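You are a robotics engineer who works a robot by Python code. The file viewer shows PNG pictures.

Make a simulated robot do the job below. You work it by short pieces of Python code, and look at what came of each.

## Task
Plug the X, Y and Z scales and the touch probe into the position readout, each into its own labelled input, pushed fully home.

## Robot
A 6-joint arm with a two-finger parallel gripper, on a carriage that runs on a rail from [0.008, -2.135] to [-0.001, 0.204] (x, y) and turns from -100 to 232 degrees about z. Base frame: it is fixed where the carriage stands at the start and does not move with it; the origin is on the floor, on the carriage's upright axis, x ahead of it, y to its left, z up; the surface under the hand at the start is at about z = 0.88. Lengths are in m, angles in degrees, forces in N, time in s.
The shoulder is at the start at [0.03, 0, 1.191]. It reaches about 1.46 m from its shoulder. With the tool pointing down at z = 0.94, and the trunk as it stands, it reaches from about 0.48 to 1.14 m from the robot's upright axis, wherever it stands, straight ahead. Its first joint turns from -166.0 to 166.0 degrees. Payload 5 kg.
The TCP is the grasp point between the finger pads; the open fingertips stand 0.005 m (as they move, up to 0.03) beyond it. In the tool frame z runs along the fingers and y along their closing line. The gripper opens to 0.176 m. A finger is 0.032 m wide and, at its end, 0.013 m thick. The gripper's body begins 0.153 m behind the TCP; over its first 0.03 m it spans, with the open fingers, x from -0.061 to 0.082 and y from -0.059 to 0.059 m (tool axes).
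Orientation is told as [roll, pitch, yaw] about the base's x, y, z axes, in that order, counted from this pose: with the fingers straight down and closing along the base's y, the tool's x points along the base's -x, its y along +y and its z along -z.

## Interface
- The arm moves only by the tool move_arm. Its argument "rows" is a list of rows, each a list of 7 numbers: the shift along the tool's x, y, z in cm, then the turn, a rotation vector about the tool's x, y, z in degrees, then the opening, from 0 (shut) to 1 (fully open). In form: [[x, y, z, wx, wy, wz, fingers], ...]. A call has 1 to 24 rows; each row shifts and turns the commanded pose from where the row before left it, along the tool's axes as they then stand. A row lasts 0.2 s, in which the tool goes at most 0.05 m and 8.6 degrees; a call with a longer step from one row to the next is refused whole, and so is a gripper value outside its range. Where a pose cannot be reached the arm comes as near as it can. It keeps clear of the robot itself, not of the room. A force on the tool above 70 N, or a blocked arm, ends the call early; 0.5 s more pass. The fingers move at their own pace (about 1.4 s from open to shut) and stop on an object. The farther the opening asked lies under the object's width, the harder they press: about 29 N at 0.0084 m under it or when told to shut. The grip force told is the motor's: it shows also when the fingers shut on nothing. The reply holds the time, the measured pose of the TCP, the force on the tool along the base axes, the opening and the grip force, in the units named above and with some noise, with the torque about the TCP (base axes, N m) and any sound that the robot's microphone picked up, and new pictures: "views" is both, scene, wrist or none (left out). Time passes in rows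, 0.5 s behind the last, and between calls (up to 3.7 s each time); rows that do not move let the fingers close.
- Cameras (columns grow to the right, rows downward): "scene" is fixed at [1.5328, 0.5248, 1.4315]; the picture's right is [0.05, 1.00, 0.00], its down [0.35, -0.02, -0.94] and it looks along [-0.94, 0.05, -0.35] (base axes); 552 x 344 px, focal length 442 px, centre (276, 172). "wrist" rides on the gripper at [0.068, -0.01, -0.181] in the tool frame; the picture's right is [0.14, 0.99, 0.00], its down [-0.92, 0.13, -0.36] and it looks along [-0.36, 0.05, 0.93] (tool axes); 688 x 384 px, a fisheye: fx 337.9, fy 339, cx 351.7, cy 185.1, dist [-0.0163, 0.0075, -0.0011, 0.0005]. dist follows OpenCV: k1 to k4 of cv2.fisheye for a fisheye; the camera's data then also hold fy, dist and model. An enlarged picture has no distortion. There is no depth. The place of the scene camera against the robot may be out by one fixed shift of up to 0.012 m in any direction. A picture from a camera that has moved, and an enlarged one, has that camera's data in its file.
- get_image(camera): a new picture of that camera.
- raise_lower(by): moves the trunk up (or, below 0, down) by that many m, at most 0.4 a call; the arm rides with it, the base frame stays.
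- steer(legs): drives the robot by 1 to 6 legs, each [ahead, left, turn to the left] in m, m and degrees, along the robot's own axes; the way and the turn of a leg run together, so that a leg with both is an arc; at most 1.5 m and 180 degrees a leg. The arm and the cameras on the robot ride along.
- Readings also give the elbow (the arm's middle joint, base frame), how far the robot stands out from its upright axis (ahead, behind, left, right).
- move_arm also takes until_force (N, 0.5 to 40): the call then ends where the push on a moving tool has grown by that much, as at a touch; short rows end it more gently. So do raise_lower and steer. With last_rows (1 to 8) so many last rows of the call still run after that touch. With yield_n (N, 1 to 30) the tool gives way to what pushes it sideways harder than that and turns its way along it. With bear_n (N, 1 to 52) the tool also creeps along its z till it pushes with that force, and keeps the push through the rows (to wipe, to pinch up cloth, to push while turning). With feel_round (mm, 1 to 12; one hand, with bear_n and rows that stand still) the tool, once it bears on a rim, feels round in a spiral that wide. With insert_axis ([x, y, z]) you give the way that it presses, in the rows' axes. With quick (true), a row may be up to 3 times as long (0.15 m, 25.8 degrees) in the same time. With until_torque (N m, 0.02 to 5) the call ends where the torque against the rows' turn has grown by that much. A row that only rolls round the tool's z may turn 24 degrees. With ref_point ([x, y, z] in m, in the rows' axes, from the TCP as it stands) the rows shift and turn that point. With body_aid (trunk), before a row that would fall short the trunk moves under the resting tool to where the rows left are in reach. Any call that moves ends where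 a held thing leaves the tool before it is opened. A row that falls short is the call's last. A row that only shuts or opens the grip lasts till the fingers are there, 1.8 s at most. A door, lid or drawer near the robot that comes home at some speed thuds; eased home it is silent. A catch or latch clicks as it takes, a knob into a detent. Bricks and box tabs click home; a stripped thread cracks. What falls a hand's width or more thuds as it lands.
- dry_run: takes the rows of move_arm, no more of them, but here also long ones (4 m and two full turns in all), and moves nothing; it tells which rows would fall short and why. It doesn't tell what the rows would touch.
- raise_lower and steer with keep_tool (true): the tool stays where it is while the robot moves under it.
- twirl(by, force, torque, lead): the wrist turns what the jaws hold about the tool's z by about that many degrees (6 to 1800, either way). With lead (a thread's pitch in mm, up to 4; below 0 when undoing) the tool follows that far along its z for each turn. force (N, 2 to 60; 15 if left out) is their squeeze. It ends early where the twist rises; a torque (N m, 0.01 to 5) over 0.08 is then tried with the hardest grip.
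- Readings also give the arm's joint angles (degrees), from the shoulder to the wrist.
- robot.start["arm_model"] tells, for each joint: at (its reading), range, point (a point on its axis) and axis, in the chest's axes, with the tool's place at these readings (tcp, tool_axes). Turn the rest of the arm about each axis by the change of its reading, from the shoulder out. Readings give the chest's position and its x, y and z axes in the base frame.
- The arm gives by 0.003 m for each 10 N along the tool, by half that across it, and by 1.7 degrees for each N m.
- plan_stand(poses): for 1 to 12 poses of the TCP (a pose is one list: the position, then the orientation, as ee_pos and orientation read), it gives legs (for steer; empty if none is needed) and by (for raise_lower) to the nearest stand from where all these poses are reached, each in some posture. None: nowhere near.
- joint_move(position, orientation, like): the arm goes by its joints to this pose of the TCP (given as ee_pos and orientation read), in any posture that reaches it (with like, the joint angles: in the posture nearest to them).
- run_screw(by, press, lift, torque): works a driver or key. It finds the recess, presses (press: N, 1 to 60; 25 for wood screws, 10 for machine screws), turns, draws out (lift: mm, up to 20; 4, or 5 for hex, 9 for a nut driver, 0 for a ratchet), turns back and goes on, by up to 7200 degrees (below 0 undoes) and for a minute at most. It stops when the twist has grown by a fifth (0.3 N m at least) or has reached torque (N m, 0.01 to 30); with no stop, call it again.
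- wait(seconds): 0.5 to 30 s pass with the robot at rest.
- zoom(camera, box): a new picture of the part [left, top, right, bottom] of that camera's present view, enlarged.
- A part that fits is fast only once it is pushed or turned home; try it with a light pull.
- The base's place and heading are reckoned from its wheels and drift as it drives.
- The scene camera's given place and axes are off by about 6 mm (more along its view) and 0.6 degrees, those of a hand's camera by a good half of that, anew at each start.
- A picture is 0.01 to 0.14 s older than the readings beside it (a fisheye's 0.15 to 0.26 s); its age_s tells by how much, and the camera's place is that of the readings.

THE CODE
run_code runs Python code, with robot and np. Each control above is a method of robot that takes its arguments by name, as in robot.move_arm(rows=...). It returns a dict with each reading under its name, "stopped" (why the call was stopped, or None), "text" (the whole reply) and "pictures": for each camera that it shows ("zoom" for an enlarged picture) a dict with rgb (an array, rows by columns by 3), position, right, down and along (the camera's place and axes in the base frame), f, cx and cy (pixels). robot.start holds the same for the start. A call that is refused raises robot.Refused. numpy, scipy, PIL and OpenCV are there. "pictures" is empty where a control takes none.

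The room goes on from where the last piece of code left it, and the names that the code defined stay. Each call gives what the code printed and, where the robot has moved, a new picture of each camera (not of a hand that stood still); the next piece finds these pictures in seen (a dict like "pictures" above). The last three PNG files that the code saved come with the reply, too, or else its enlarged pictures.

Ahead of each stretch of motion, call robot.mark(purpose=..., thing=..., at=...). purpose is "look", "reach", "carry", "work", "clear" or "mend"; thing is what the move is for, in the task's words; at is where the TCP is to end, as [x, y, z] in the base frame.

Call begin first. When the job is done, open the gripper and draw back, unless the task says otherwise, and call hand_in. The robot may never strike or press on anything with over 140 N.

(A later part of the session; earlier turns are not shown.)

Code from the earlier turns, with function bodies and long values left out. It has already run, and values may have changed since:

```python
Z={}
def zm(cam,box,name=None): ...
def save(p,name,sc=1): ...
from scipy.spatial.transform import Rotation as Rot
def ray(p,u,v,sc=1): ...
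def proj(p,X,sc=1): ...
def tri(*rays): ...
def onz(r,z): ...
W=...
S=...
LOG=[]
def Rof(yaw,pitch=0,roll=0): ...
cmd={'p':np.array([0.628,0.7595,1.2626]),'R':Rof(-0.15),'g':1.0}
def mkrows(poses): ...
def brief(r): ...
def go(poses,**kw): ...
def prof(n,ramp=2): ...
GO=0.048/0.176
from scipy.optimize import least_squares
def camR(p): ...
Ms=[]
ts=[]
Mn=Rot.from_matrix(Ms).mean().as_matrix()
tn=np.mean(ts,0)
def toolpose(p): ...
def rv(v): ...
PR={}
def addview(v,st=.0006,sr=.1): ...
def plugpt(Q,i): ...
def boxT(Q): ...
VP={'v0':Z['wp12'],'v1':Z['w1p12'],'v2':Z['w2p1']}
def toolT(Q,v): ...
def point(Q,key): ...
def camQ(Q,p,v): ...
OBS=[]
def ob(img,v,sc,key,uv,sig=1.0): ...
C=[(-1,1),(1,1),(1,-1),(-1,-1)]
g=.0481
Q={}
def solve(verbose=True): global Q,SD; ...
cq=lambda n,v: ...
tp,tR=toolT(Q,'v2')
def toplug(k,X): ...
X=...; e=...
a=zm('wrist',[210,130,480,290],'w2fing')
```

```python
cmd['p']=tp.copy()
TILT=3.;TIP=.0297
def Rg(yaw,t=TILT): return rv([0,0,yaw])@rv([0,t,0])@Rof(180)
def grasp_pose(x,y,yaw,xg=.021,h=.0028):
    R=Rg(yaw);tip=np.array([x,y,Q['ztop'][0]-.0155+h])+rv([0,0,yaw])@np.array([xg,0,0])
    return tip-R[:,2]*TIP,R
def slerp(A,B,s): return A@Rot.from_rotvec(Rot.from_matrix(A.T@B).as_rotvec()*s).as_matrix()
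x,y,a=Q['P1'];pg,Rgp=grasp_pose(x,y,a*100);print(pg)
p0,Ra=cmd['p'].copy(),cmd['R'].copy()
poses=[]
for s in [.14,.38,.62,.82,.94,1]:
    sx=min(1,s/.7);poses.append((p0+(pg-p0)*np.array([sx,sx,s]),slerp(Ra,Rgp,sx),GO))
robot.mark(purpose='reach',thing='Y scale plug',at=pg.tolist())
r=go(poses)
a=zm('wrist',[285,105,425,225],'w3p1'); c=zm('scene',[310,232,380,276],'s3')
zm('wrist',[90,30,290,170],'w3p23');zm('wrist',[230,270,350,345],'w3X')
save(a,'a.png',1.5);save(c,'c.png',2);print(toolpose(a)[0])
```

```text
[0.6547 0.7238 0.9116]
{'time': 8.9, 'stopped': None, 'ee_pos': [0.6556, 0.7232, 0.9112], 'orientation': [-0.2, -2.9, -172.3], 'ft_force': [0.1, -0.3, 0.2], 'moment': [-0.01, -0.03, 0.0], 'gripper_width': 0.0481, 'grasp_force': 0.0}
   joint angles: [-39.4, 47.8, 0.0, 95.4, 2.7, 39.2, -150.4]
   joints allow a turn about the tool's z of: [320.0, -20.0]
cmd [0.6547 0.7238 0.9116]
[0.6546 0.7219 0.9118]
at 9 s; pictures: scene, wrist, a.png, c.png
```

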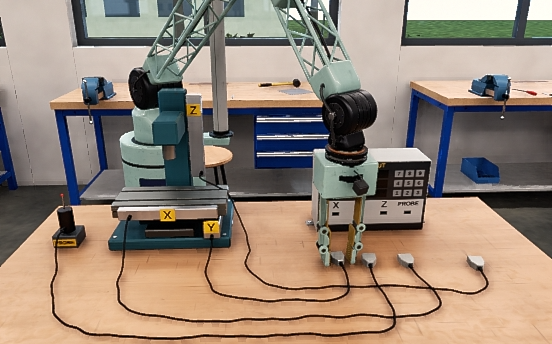

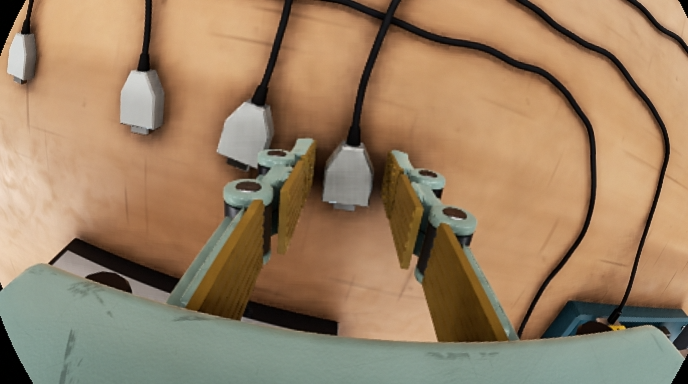

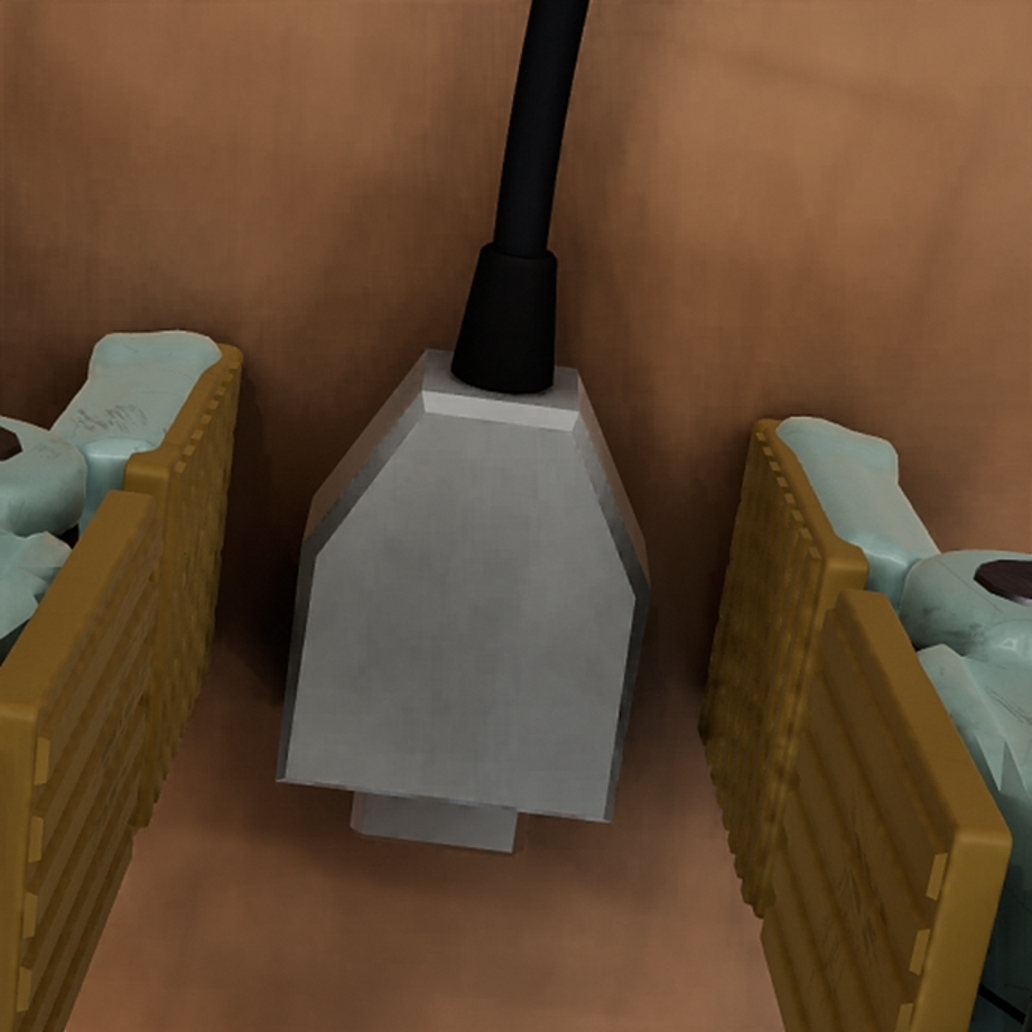

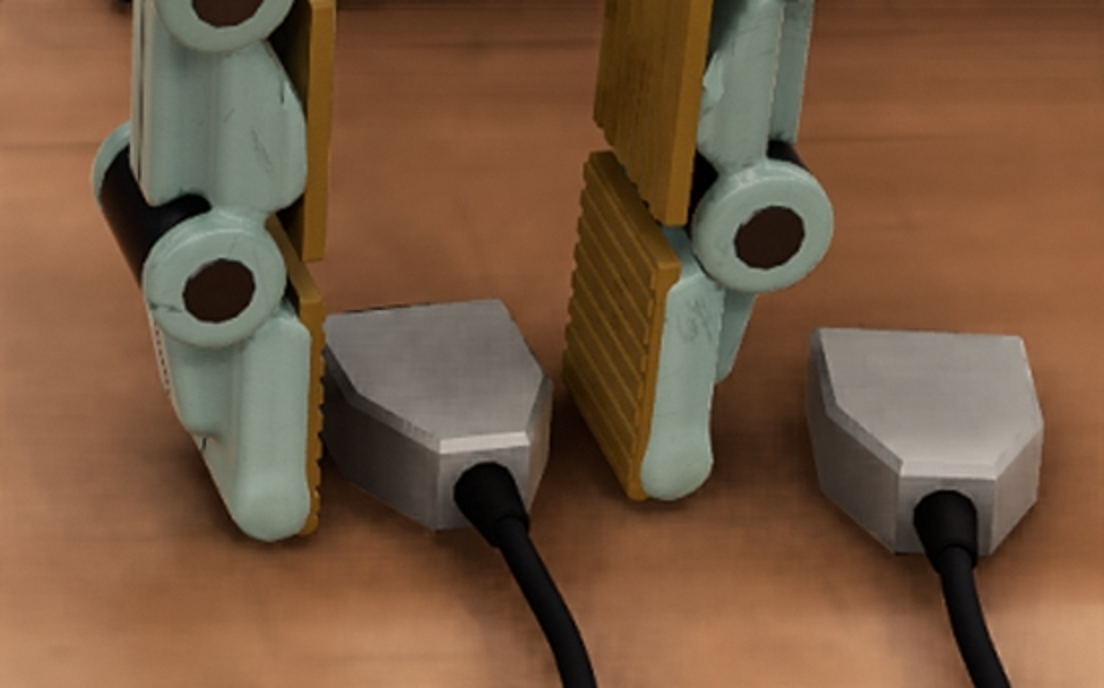

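```python
r=go([(cmd['p'],cmd['R'],0.0)])
a=zm('wrist',[285,105,425,225],'w4p1'); c=zm('scene',[310,232,380,276],'s4')
save(a,'a.png',1.5);save(Z['w3p23'],'b.png',1.5);save(c,'c.png',2);print(toolpose(a)[0])
```

```text
{'time': 9.8, 'stopped': None, 'ee_pos': [0.6558, 0.7232, 0.9111], 'orientation': [-0.2, -2.9, -172.3], 'ft_force': [-0.6, -0.3, 0.4], 'moment': [0.0, -0.01, -0.03], 'gripper_width': 0.0319, 'grasp_force': 28.8}
   mean force: [0.17, 0.01, -0.45]
   joint angles: [-39.4, 47.8, 0.0, 95.4, 2.7, 39.2, -150.4]
   joints allow a turn about the tool's z of: [320.0, -20.0]
cmd [0.6547 0.7238 0.9116]
[0.6547 0.7219 0.9117]
at 10 s; pictures: scene, wrist, a.png, b.png, c.png
```

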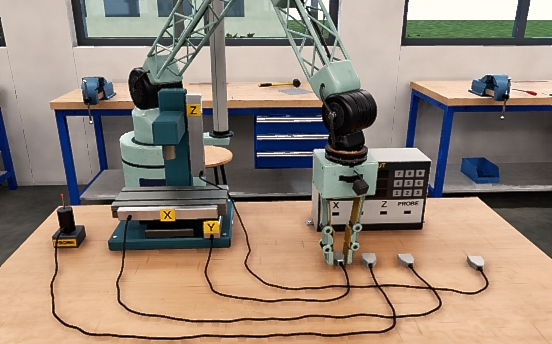

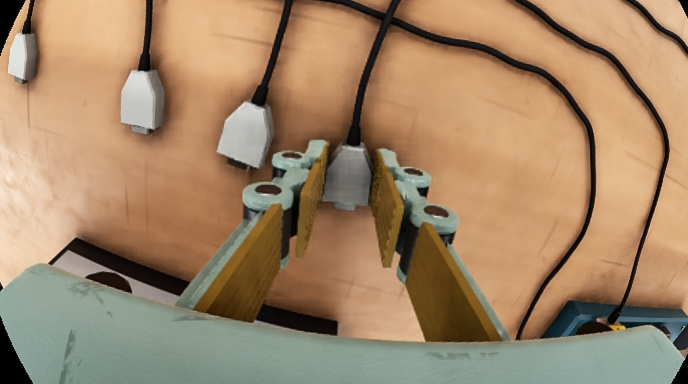

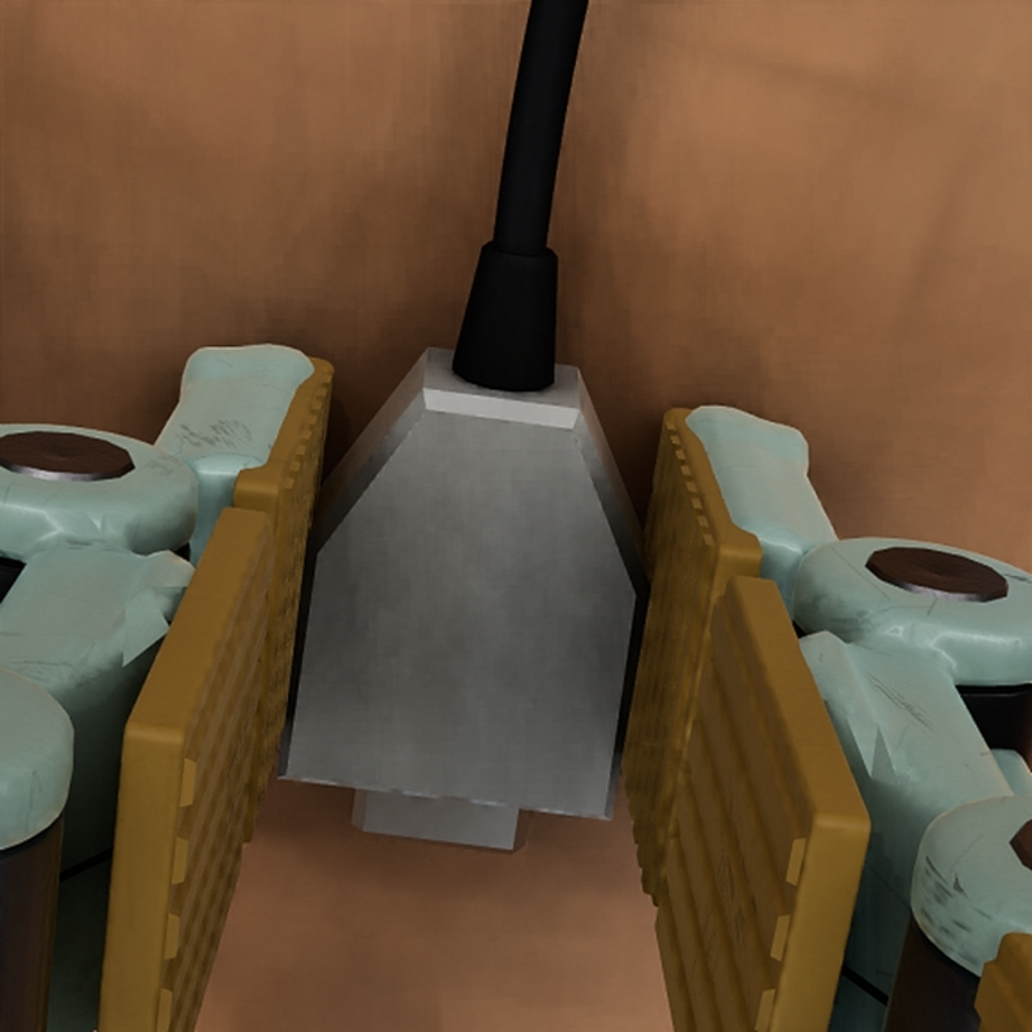

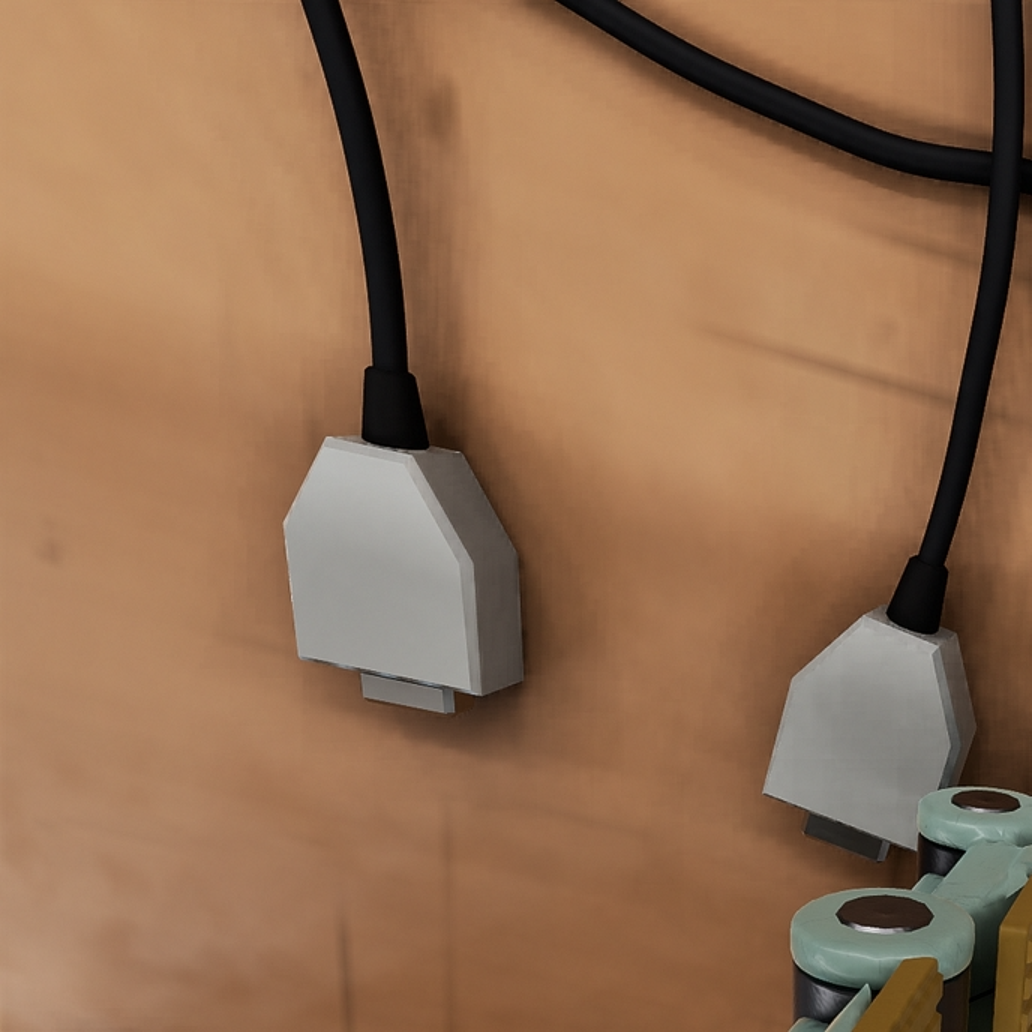

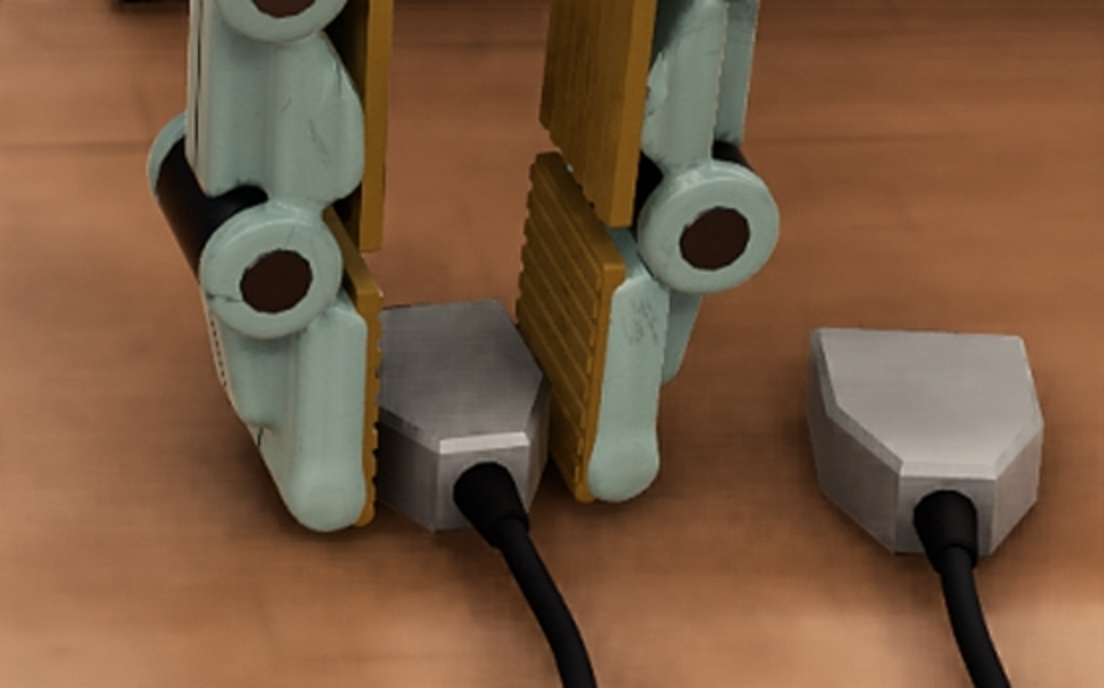

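```python
VP['v3']=Z['w3p1'];addview('v3')
for i,uv in enumerate([(604,817),(287,778),(636,600),(315,557),(573,432),(425,412)]): ob('w3p1','v3',1.5,('P',1,i),uv,1.3)
for i,uv in enumerate([(470,690),(298,656),(459,563),(285,526),(403,464),(323,447)]): ob('w3p23','v3',1.5,('P',3,i),uv)
for i,uv in zip((1,2,3,4,5),[(764,792),(950,748),(794,681),(930,654),(861,627)]): ob('w3p23','v3',1.5,('P',2,i),uv)
for key,uv in [((1,1,0),(318,533)),((1,1,1),(323,302)),((1,-1,0),(629,500)),((-1,-1,0),(561,379)),((1,-1,1),(657,268)),((-1,-1,1),(588,156))]: ob('s3','s',2,('F','v3',.0481,*key),uv,1.5)
solve(False)
for n in ('w_t','w_r','P1','P2','P3','P4','ztop','shape','box','sock','fing','v3_t','v3_r'): print(n,Q[n])
tp,tR=toolT(Q,'v3');print(tp,cmd['p'],Rot.from_matrix(tR@cmd['R'].T).as_rotvec(degrees=True))
HT=.0078
def sockpos(k): return point(Q,('S',k,0,0))
def carry_target(pk,sk,stand=.016):
    x,y,a=Q['P%s'%pk];f=np.array([x,y,Q['ztop'][0]-HT]);o,Rb=boxT(Q)
    D=Rb@rv([0,0,a*100]).T
    return sockpos(sk)+Rb[:,0]*stand+D@(cmd['p']-f),D@cmd['R']
def bez(P,n,ramp=2):
    from math import comb
    P=np.array(P);m=len(P)-1;t=np.linspace(0,1,400)[:,None]
    B=sum(comb(m,i)*t**i*(1-t)**(m-i)*P[i] for i in range(m+1))
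    L=np.r_[0,np.cumsum(np.linalg.norm(np.diff(B,axis=0),axis=1))];ss=prof(n,ramp)
    return np.stack([np.interp(ss*L[-1],L,B[:,j]) for j in range(3)],1),ss
pt,Rt=carry_target(1,1);p0,Ra=cmd['p'].copy(),cmd['R'].copy()
B,ss=bez([p0,p0+[-.015,0,.05],[pt[0]+.012,p0[1]+.01,pt[2]],pt+[.012,0,0],pt],10)
print(B)
robot.mark(purpose='carry',thing='Y scale plug',at=pt.tolist())
r=go([(q,slerp(Ra,Rt,s),0.0) for q,s in zip(B,ss)])
a=zm('wrist',[280,125,420,265],'w5'); c=zm('scene',[325,190,405,240],'s5')
zm('wrist',[380,150,560,320],'w5R');zm('wrist',[90,130,290,300],'w5L')
save(a,'a.png',1.5);save(c,'c.png',2);print(toolpose(a)[0])
```

```text
rms 1.0692978728973037
 out sp12 ('P', 1, 2) [-1.3207 -2.2472]
 out wp12 ('P', 1, 4) [ 2.7897 -1.0365]
 out wp34 ('P', 3, 4) [ 3.8013 -0.6508]
 out wp34 ('P', 4, 0) [1.1132 3.9932]
 out w1p12 ('P', 1, 0) [-2.4034  0.5492]
 out w1p12 ('P', 1, 2) [-1.2813  2.3201]
 out w1p12 ('P', 1, 3) [1.6654 2.8818]
 out w1p12 ('P', 1, 4) [ 0.301  -2.5205]
 out w1p12 ('P', 1, 5) [ 1.0364 -2.5534]
 out w1p12 ('P', 2, 4) [ 0.3399 -2.2404]
 out w1p34 ('P', 3, 0) [ 2.2781 -0.9968]
 out w1p34 ('P', 3, 2) [-0.8953  2.8326]
 out w1p34 ('P', 3, 3) [-0.9773  3.8628]
 out w1p34 ('P', 4, 0) [ 2.5079 -0.8478]
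 out w2p1 ('P', 1, 4) [ 3.8234 -0.6276]
 out w2p23 ('P', 2, 0) [-2.5962 -0.1032]
 out w2p23 ('P', 3, 3) [-0.1685  2.3791]
 out w0_face ('S', 3, 0, 0) [-2.4014 -0.9262]
 out s3 ('F', 'v3', 0.0481, 1, 1, 1) [ 2.5567 -0.106 ]
w_t [ 0.0028  0.0023 -0.0064]
w_r [ 0.1335 -0.3096 -0.0983]
P1 [0.6322 0.72   0.0782]
P2 [ 0.643   0.797  -0.0785]
P3 [0.6491 0.8799 0.0313]
P4 [ 0.6678  1.042  -0.0776]
ztop [0.8953]
shape [0.0147 0.0236 0.0386 0.0064]
box [0.5084 0.8365 0.9344 0.0022]
sock [0.0637 0.0091 0.0045]
fing [ 0.0158  0.0005  0.0297 -0.0105]
v3_t [ 0.0005  0.0011 -0.0004]
v3_r [-0.0324  0.0476 -0.0392]
[0.655  0.7229 0.9114] [0.6547 0.7238 0.9116] [ 0.1633 -0.0329 -0.3052]
[[0.6523 0.7238 0.9178]
 [0.6451 0.7246 0.9289]
 [0.6299 0.7279 0.9414]
 [0.6128 0.7343 0.9494]
 [0.596  0.7439 0.9542]
 [0.5808 0.7566 0.9568]
 [0.5681 0.772  0.9581]
 [0.558  0.7893 0.9585]
 [0.552  0.8011 0.9585]
 [0.5473 0.8054 0.9585]]
{'time': 12.2, 'stopped': None, 'ee_pos': [0.5469, 0.8042, 0.958], 'orientation': [-0.1, -2.9, -179.6], 'ft_force': [-0.2, 0.4, 0.5], 'moment': [-0.04, -0.07, -0.01], 'gripper_width': 0.0319, 'grasp_force': 29.0}
   joint angles: [-48.7, 43.4, 0.0, 98.3, 3.5, 40.2, -134.6]
   joints allow a turn about the tool's z of: [300.0, -30.0]
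cmd [0.5473 0.8054 0.9585]
[0.5473 0.8035 0.9585]
at 12 s; pictures: scene, wrist, a.png, c.png
```

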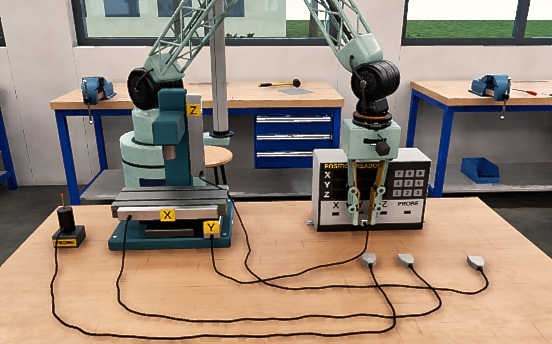

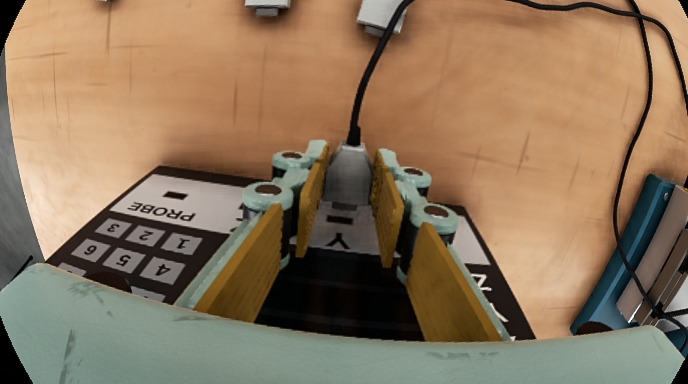

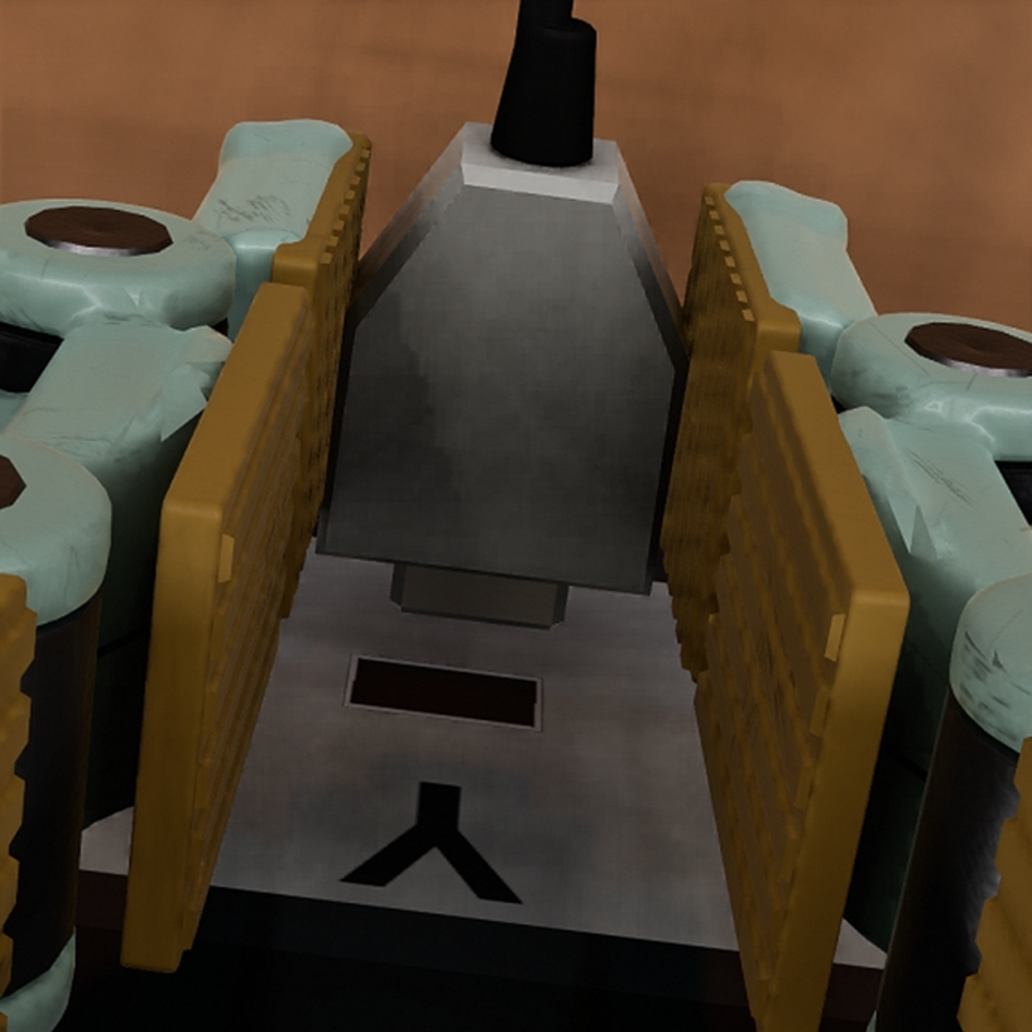

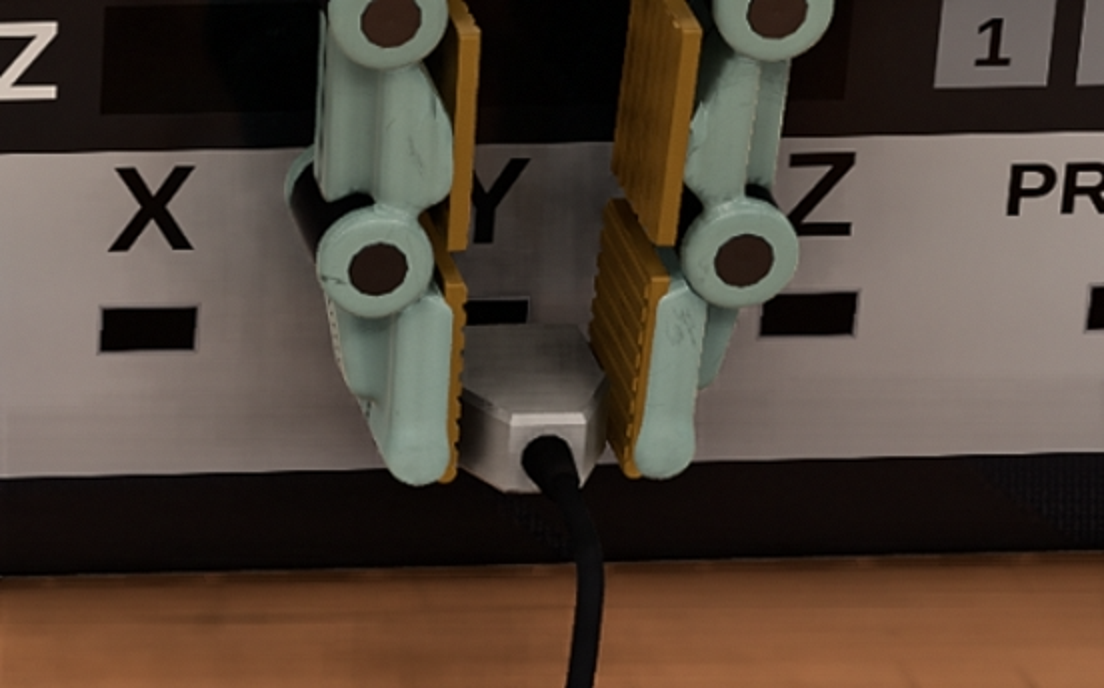

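```python
def gam(p,g=.6):
    return (255*(p['rgb']/255.)**g).astype(np.uint8)
c=zm('scene',[345,205,385,230],'s5b');save(gam(c,.8),'c.png',2)
save(gam(Z['w5R'],.8),'a.png',1.5);save(gam(Z['w5L'],.8),'b.png',1.5)
```

```text
at 12 s; pictures: c.png, a.png, b.png
```

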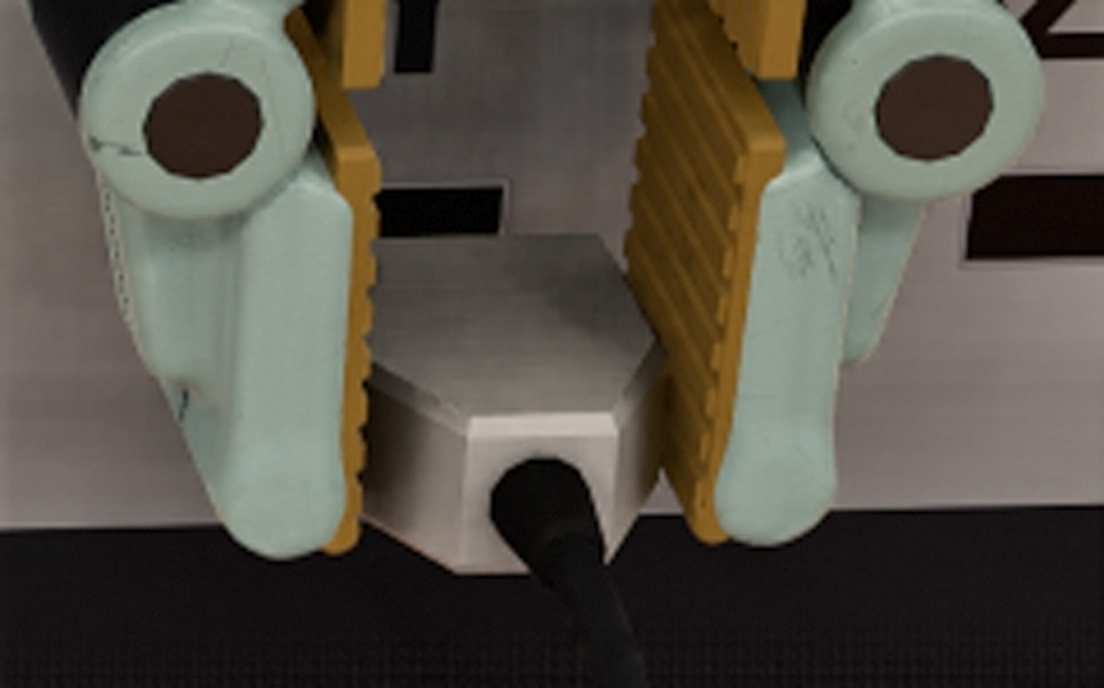

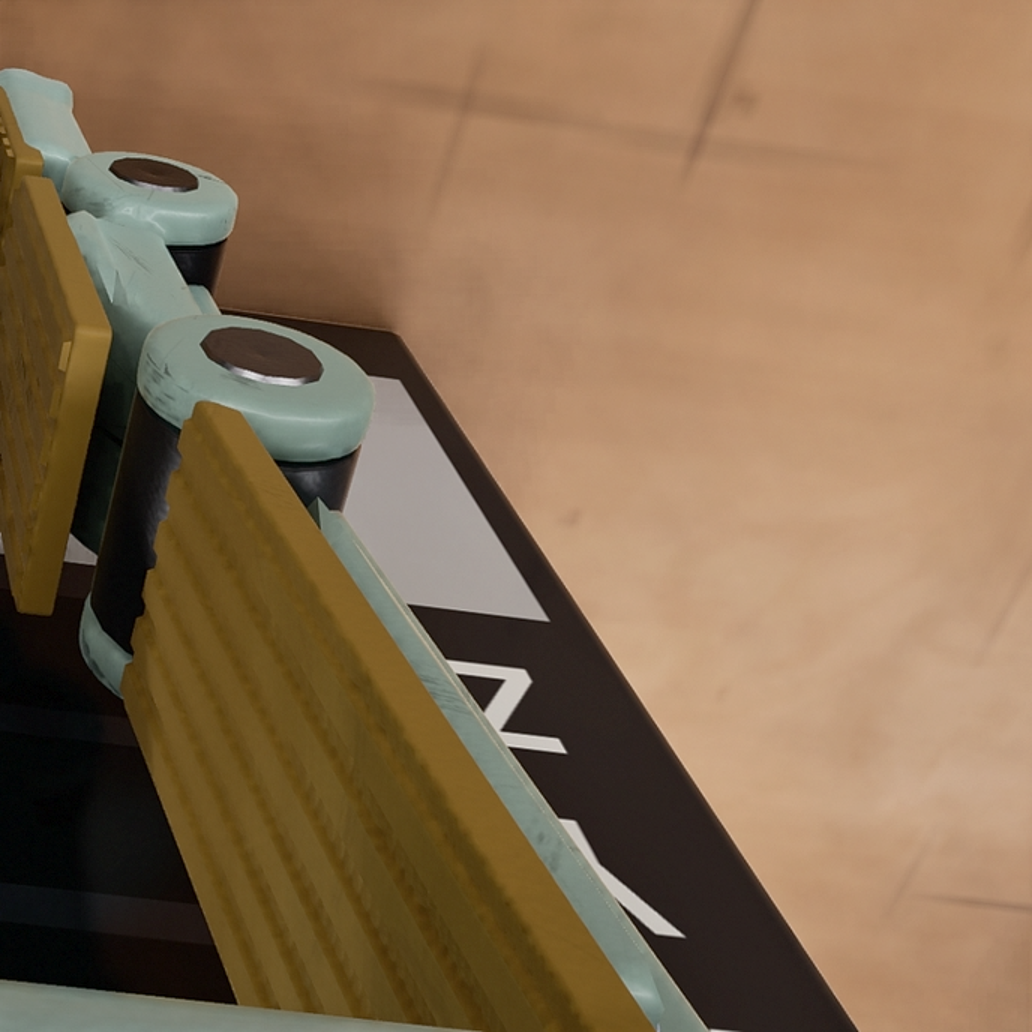

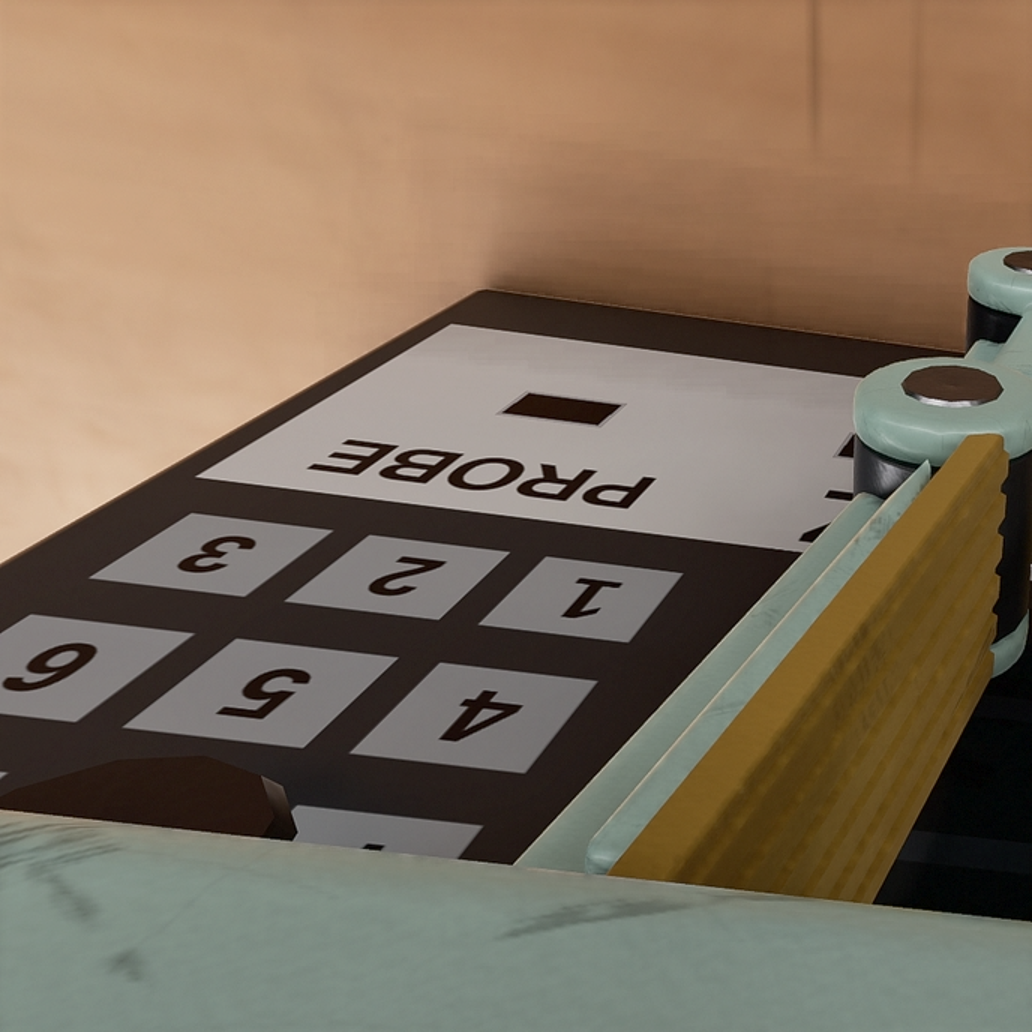

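```python
_point=point
def point(Q,key):
    if key[0]=='H':   # held plug, relative to its input
        _,nm,sk,i=key;o,Rb=boxT(Q)
        return _point(Q,('S',sk,0,0))+Rb@(Q[nm+'_t']+rv(Q[nm+'_r'])@(plugpt(Q,i)+[0,0,HT] if np.isscalar(i) else np.array(i)))
    return _point(Q,key)
def addheld(nm): PR[nm+'_t']=(np.array([.016,0,0]),.01);PR[nm+'_r']=(np.zeros(3),.7)
VP['v5']=Z['w5'];addview('v5');addheld('H5')
for c,uv in zip(C,[(535,727),(349,703),(358,657),(537,681)]): ob('w5','v5',1.5,('S',1,*c),uv,.8)
for c,uv in zip(C,[(597,425),(502,413),(528,393),(621,405)]): ob('w5L','v5',1.5,('S',3,*c),uv,.7)
ob('w5L','v5',1.5,('W',1,-1),(451,323));ob('w5L','v5',1.5,('W',1,1),(195,476))
ob('w5R','v5',1.5,('W',-1,-1),(399,379));ob('w5R','v5',1.5,('W',-1,1),(550,622))
for i,uv in enumerate([(643,589),(327,550),(674,372),(355,331),(612,204),(464,184)]): ob('w5','v5',1.5,('H','H5',1,i),uv,1.3)
for i,uv in zip((1,3,4,5),[(598,234),(657,336),(471,417),(611,414)]): ob('s5b','s',2,('H','H5',1,i),uv,1.3)
import io,contextlib
def qsolve():
    f=io.StringIO()
    with contextlib.redirect_stdout(f): solve(False)
    L=f.getvalue().split('\n');print(L[0]);return L
L=qsolve();print([l for l in L if '5' in l.split('(')[0][4:]])
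for n in ('w_t','w_r','ztop','box','sock','v5_t','v5_r','H5_t','H5_r'): print(n,Q[n],SD[n])
tp,tR=toolT(Q,'v5');print(tp,cmd['p'],Rot.from_matrix(tR@cmd['R'].T).as_rotvec(degrees=True))
def toheld(nm,sk,X):
    o,Rb=boxT(Q);return rv(Q[nm+'_r']).T@(Rb.T@(X-sockpos(sk))-Q[nm+'_t'])*1000
zc=sockpos(1)[2]+Q['H5_t'][2]
for uv in [(402,611),(551,629),(390,600),(565,621)]: print('nose',toheld('H5',1,onz(ray(cq('w5','v5'),*uv,1.5),zc+.0035)))
# boot centre height on the back face
def onx(r,x): o,d=r;return o+d*(x-o[0])/d[0]
xb=point(Q,('H','H5',1,(.04,0,0)))[0]
for uv in [(541,457),(490,506),(468,437),(458,572)]: print('back',toheld('H5',1,onx(ray(cq('s5b','s'),*uv,2),xb)))
```

```text
rms 1.039985075661332
['rms 1.039985075661332']
w_t [ 0.0029  0.0021 -0.0067] [0.0005 0.0004 0.0008]
w_r [ 0.1222 -0.2537 -0.1053] [0.0853 0.091  0.159 ]
ztop [0.8953] [0.0007]
box [0.508  0.8367 0.9343 0.0025] [0.0005 0.0005 0.0007 0.0018]
sock [0.0638 0.0091 0.0045] [0.0001 0.     0.    ]
v5_t [ 0.0004 -0.0001 -0.    ] [0.0004 0.0004 0.0004]
v5_r [-0.0971  0.0256  0.03  ] [0.0725 0.092  0.0646]
H5_t [ 0.0169 -0.0017  0.0002] [0.0002 0.0001 0.0003]
H5_r [ 0.2629 -0.4835  0.378 ] [0.4781 0.3602 0.1941]
[0.5477 0.8033 0.9585] [0.5473 0.8054 0.9585] [ 0.0195 -0.0776  0.1688]
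nose [-6.4298  7.0546  3.5223]
nose [-6.3709 -7.394   3.5877]
nose [-5.4046  8.329   3.5079]
nose [-5.3172 -8.6077  3.5844]
back [40.0352  0.0092  4.1792]
back [39.9469 -4.3605 -0.6577]
back [39.9789 -6.8506  6.397 ]
back [39.8637 -6.8728 -7.2925]
at 12 s; pictures: none, as the robot has not moved
```

```python
def insert_poses(t,dyaw,xs,lat=(.6,1)):
    o,Rb=boxT(Q);p0,Ra=cmd['p'].copy(),cmd['R'].copy();P=[]
    for i,x in enumerate(xs):
        s=lat[i] if i<len(lat) else 1
        dy=-t[1]+np.radians(dyaw)*.0226
        P.append((p0+Rb@np.array([x-t[0],dy*s,-t[2]*s]),rv([0,0,dyaw*s])@Ra,0.0))
    return P
poses=insert_poses([.0169,-.0017,.0002],-.3,[.013,.010,.008,.0065,.005,.0035,.002,.0005,-.001,-.0025])
robot.mark(purpose='work',thing='Y scale plug',at=poses[-3][0].tolist())
r=go(poses,until_force=12)
a=zm('wrist',[280,125,420,265],'w6'); c=zm('scene',[345,203,385,228],'s6')
save(gam(a,.7),'a.png',1.5);save(gam(c,.8),'c.png',2);print(toolpose(a)[0])
```

```text
{'time': 14.6, 'stopped': "stopped in row 9: the force on the tool changed by as much as was asked; the commanded pose now lies on the row's line, as far along as the tool got", 'ee_pos': [0.536, 0.8059, 0.9584], 'orientation': [-0.1, -2.8, 179.8], 'ft_force': [3.2, -2.4, -0.7], 'moment': [-0.04, -0.19, 0.05], 'gripper_width': 0.0319, 'grasp_force': 28.2}
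   joint angles: [-49.4, 43.0, 0.0, 99.3, 3.4, 39.5, -133.4]
   joints allow a turn about the tool's z of: [300.0, -40.0]
   stopped in row 9: the force on the tool changed by as much as was asked; the commanded pose now lies on the row's line, as far along as the tool got
cmd [0.5279 0.8069 0.9583]
[0.5343 0.8058 0.9571]
at 15 s; pictures: scene, wrist, a.png, c.png
```

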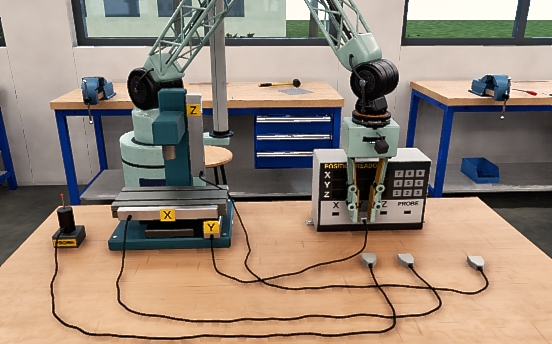

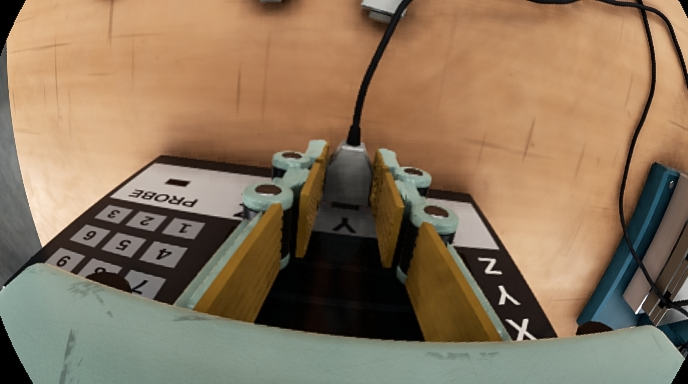

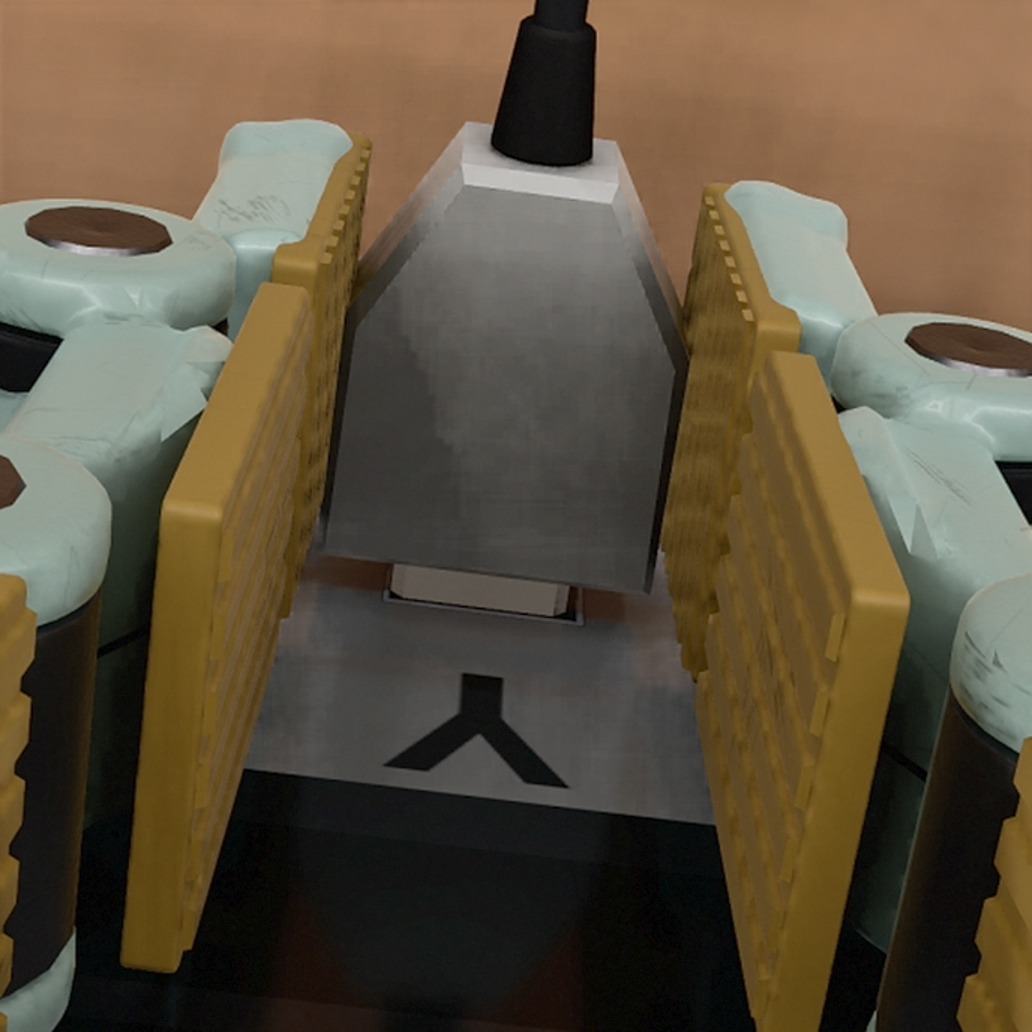

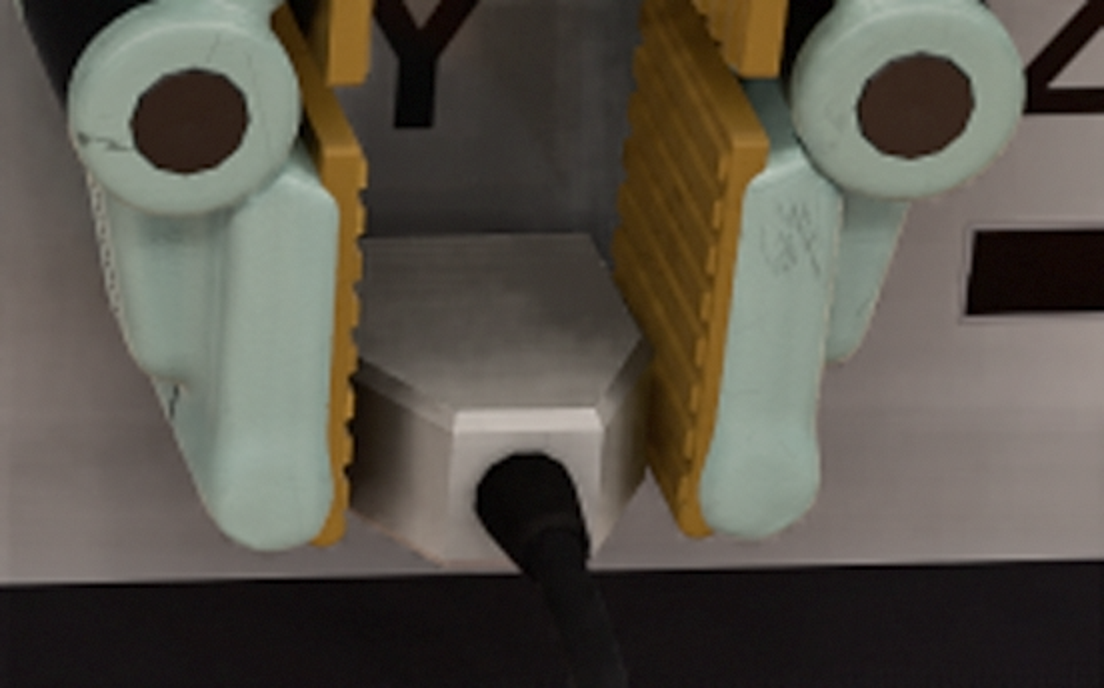

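```python
def onface(r):
    o,d=r;b,Rb=boxT(Q);n=Rb[:,0];return o+d*((b-o)@n)/(d@n)
def relsock(sk,X): return boxT(Q)[1].T@(X-sockpos(sk))
feat5=[(344,705),(541,731),(420,782),(461,787),(339,881),(524,904)]
FY=[onface(ray(cq('w5','v5'),*uv,1.5)) for uv in feat5]
for X in FY: print(relsock(1,X)*1000)
def localfit(wimg,simg,sk,face,wplug,splug,Rtool=None,t0=(.005,0,0),srot=.7):
    p0,R0_=toolpose(Z[wimg]);R0_=R0_ if Rtool is None else Rtool
    cs=cq(simg,'s');Rb=boxT(Q)[1];S0=sockpos(sk);pw=Z[wimg]
    def f(x):
        tp=p0+x[:3]/1000;tR=rv(x[3:6])@R0_;R=tR@Mn@rv(Q['w_r'])
        cw=dict(position=tp+tR@(tn+Q['w_t']),right=R[:,0],down=R[:,1],along=R[:,2],f=pw['f']*(1+Q['w_f'][0]),cx=pw['cx'],cy=pw['cy'])
        H=lambda i:S0+Rb@(x[6:9]/1000+rv(x[9:12])@(plugpt(Q,i)+[0,0,HT]))
        res=[proj(cw,X)-np.array(uv)/1.5 for X,uv in face]+[proj(cw,H(i))-np.array(uv)/1.5 for i,uv in wplug.items()]+[proj(cs,H(i))-np.array(uv)/2 for i,uv in splug.items()]
        return np.concatenate(res+[x[:3]/1.0,x[3:6]/.12,x[9:12]/srot])
    s=least_squares(f,np.r_[np.zeros(6),np.array(t0)*1000,0,0,0]);sd=np.sqrt(np.diag(np.linalg.inv(s.jac.T@s.jac)))
    print('rms',np.sqrt((s.fun**2).mean()).round(2),'tool',p0+s.x[:3]/1000,'plug mm',s.x[6:9].round(2),sd[6:9].round(2),'rot',s.x[9:].round(2),sd[9:].round(2))
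    return p0+s.x[:3]/1000,s.x[6:9]/1000,s.x[9:]
WP=dict(enumerate([(643,589),(327,550),(674,372),(355,331),(612,204),(464,184)]))
localfit('w5','s5b',1,list(zip(FY,feat5)),WP,dict(zip((1,3,4,5),[(598,234),(657,336),(471,417),(611,414)])))
res=localfit('w6','s6',1,list(zip(FY,[(383,599),(583,625),(462,673),(503,678),(383,765),(570,788)])),WP,dict(zip((1,3,4,5),[(587,233),(642,332),(457,411),(595,408)])))
```

```text
[-0.     9.696  4.964]
[ 0.     -9.6704  5.0977]
[-0.      1.5981 17.0052]
[-0.     -2.2421 16.9694]
[-0.      7.7085 34.3169]
[ 0.     -8.3962 34.3001]
rms 0.78 tool [0.5484 0.8034 0.9595] plug mm [17.2  -1.64  0.38] [0.19 0.12 0.24] rot [ 0.3  -0.38  0.39] [0.42 0.3  0.16]
rms 0.94 tool [0.5356 0.8053 0.9589] plug mm [4.82 0.58 0.11] [0.16 0.11 0.23] rot [ 0.59 -0.75 -0.18] [0.42 0.3  0.17]
at 15 s; pictures: none, as the robot has not moved
```

```python
cmd['p']=np.array([0.5347,0.8069,0.9583])
poses=insert_poses([.0042,.0007,0],0,list(.0042-.0012*np.arange(1,9)))
robot.mark(purpose='work',thing='Y scale plug',at=[0.5305,0.8062,0.9583])
r=go(poses,until_force=28)
a=zm('wrist',[280,125,420,265],'w7'); c=zm('scene',[345,203,385,228],'s7')
save(gam(a,.7),'a.png',1.5);save(gam(c,.8),'c.png',2);print(toolpose(a)[0])
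```

```text
{'time': 16.6, 'stopped': None, 'ee_pos': [0.5305, 0.8046, 0.9585], 'orientation': [0.0, -2.6, 179.7], 'ft_force': [12.3, 0.3, 1.7], 'moment': [0.0, -0.24, 0.06], 'gripper_width': 0.0319, 'grasp_force': 28.6}
   joint angles: [-49.8, 42.7, 0.0, 100.0, 3.0, 39.1, -132.6]
   joints allow a turn about the tool's z of: [300.0, -40.0]
   heard: snap
cmd [0.5251 0.8062 0.9583]
[0.5296 0.8049 0.9579]
at 17 s; pictures: scene, wrist, a.png, c.png
```

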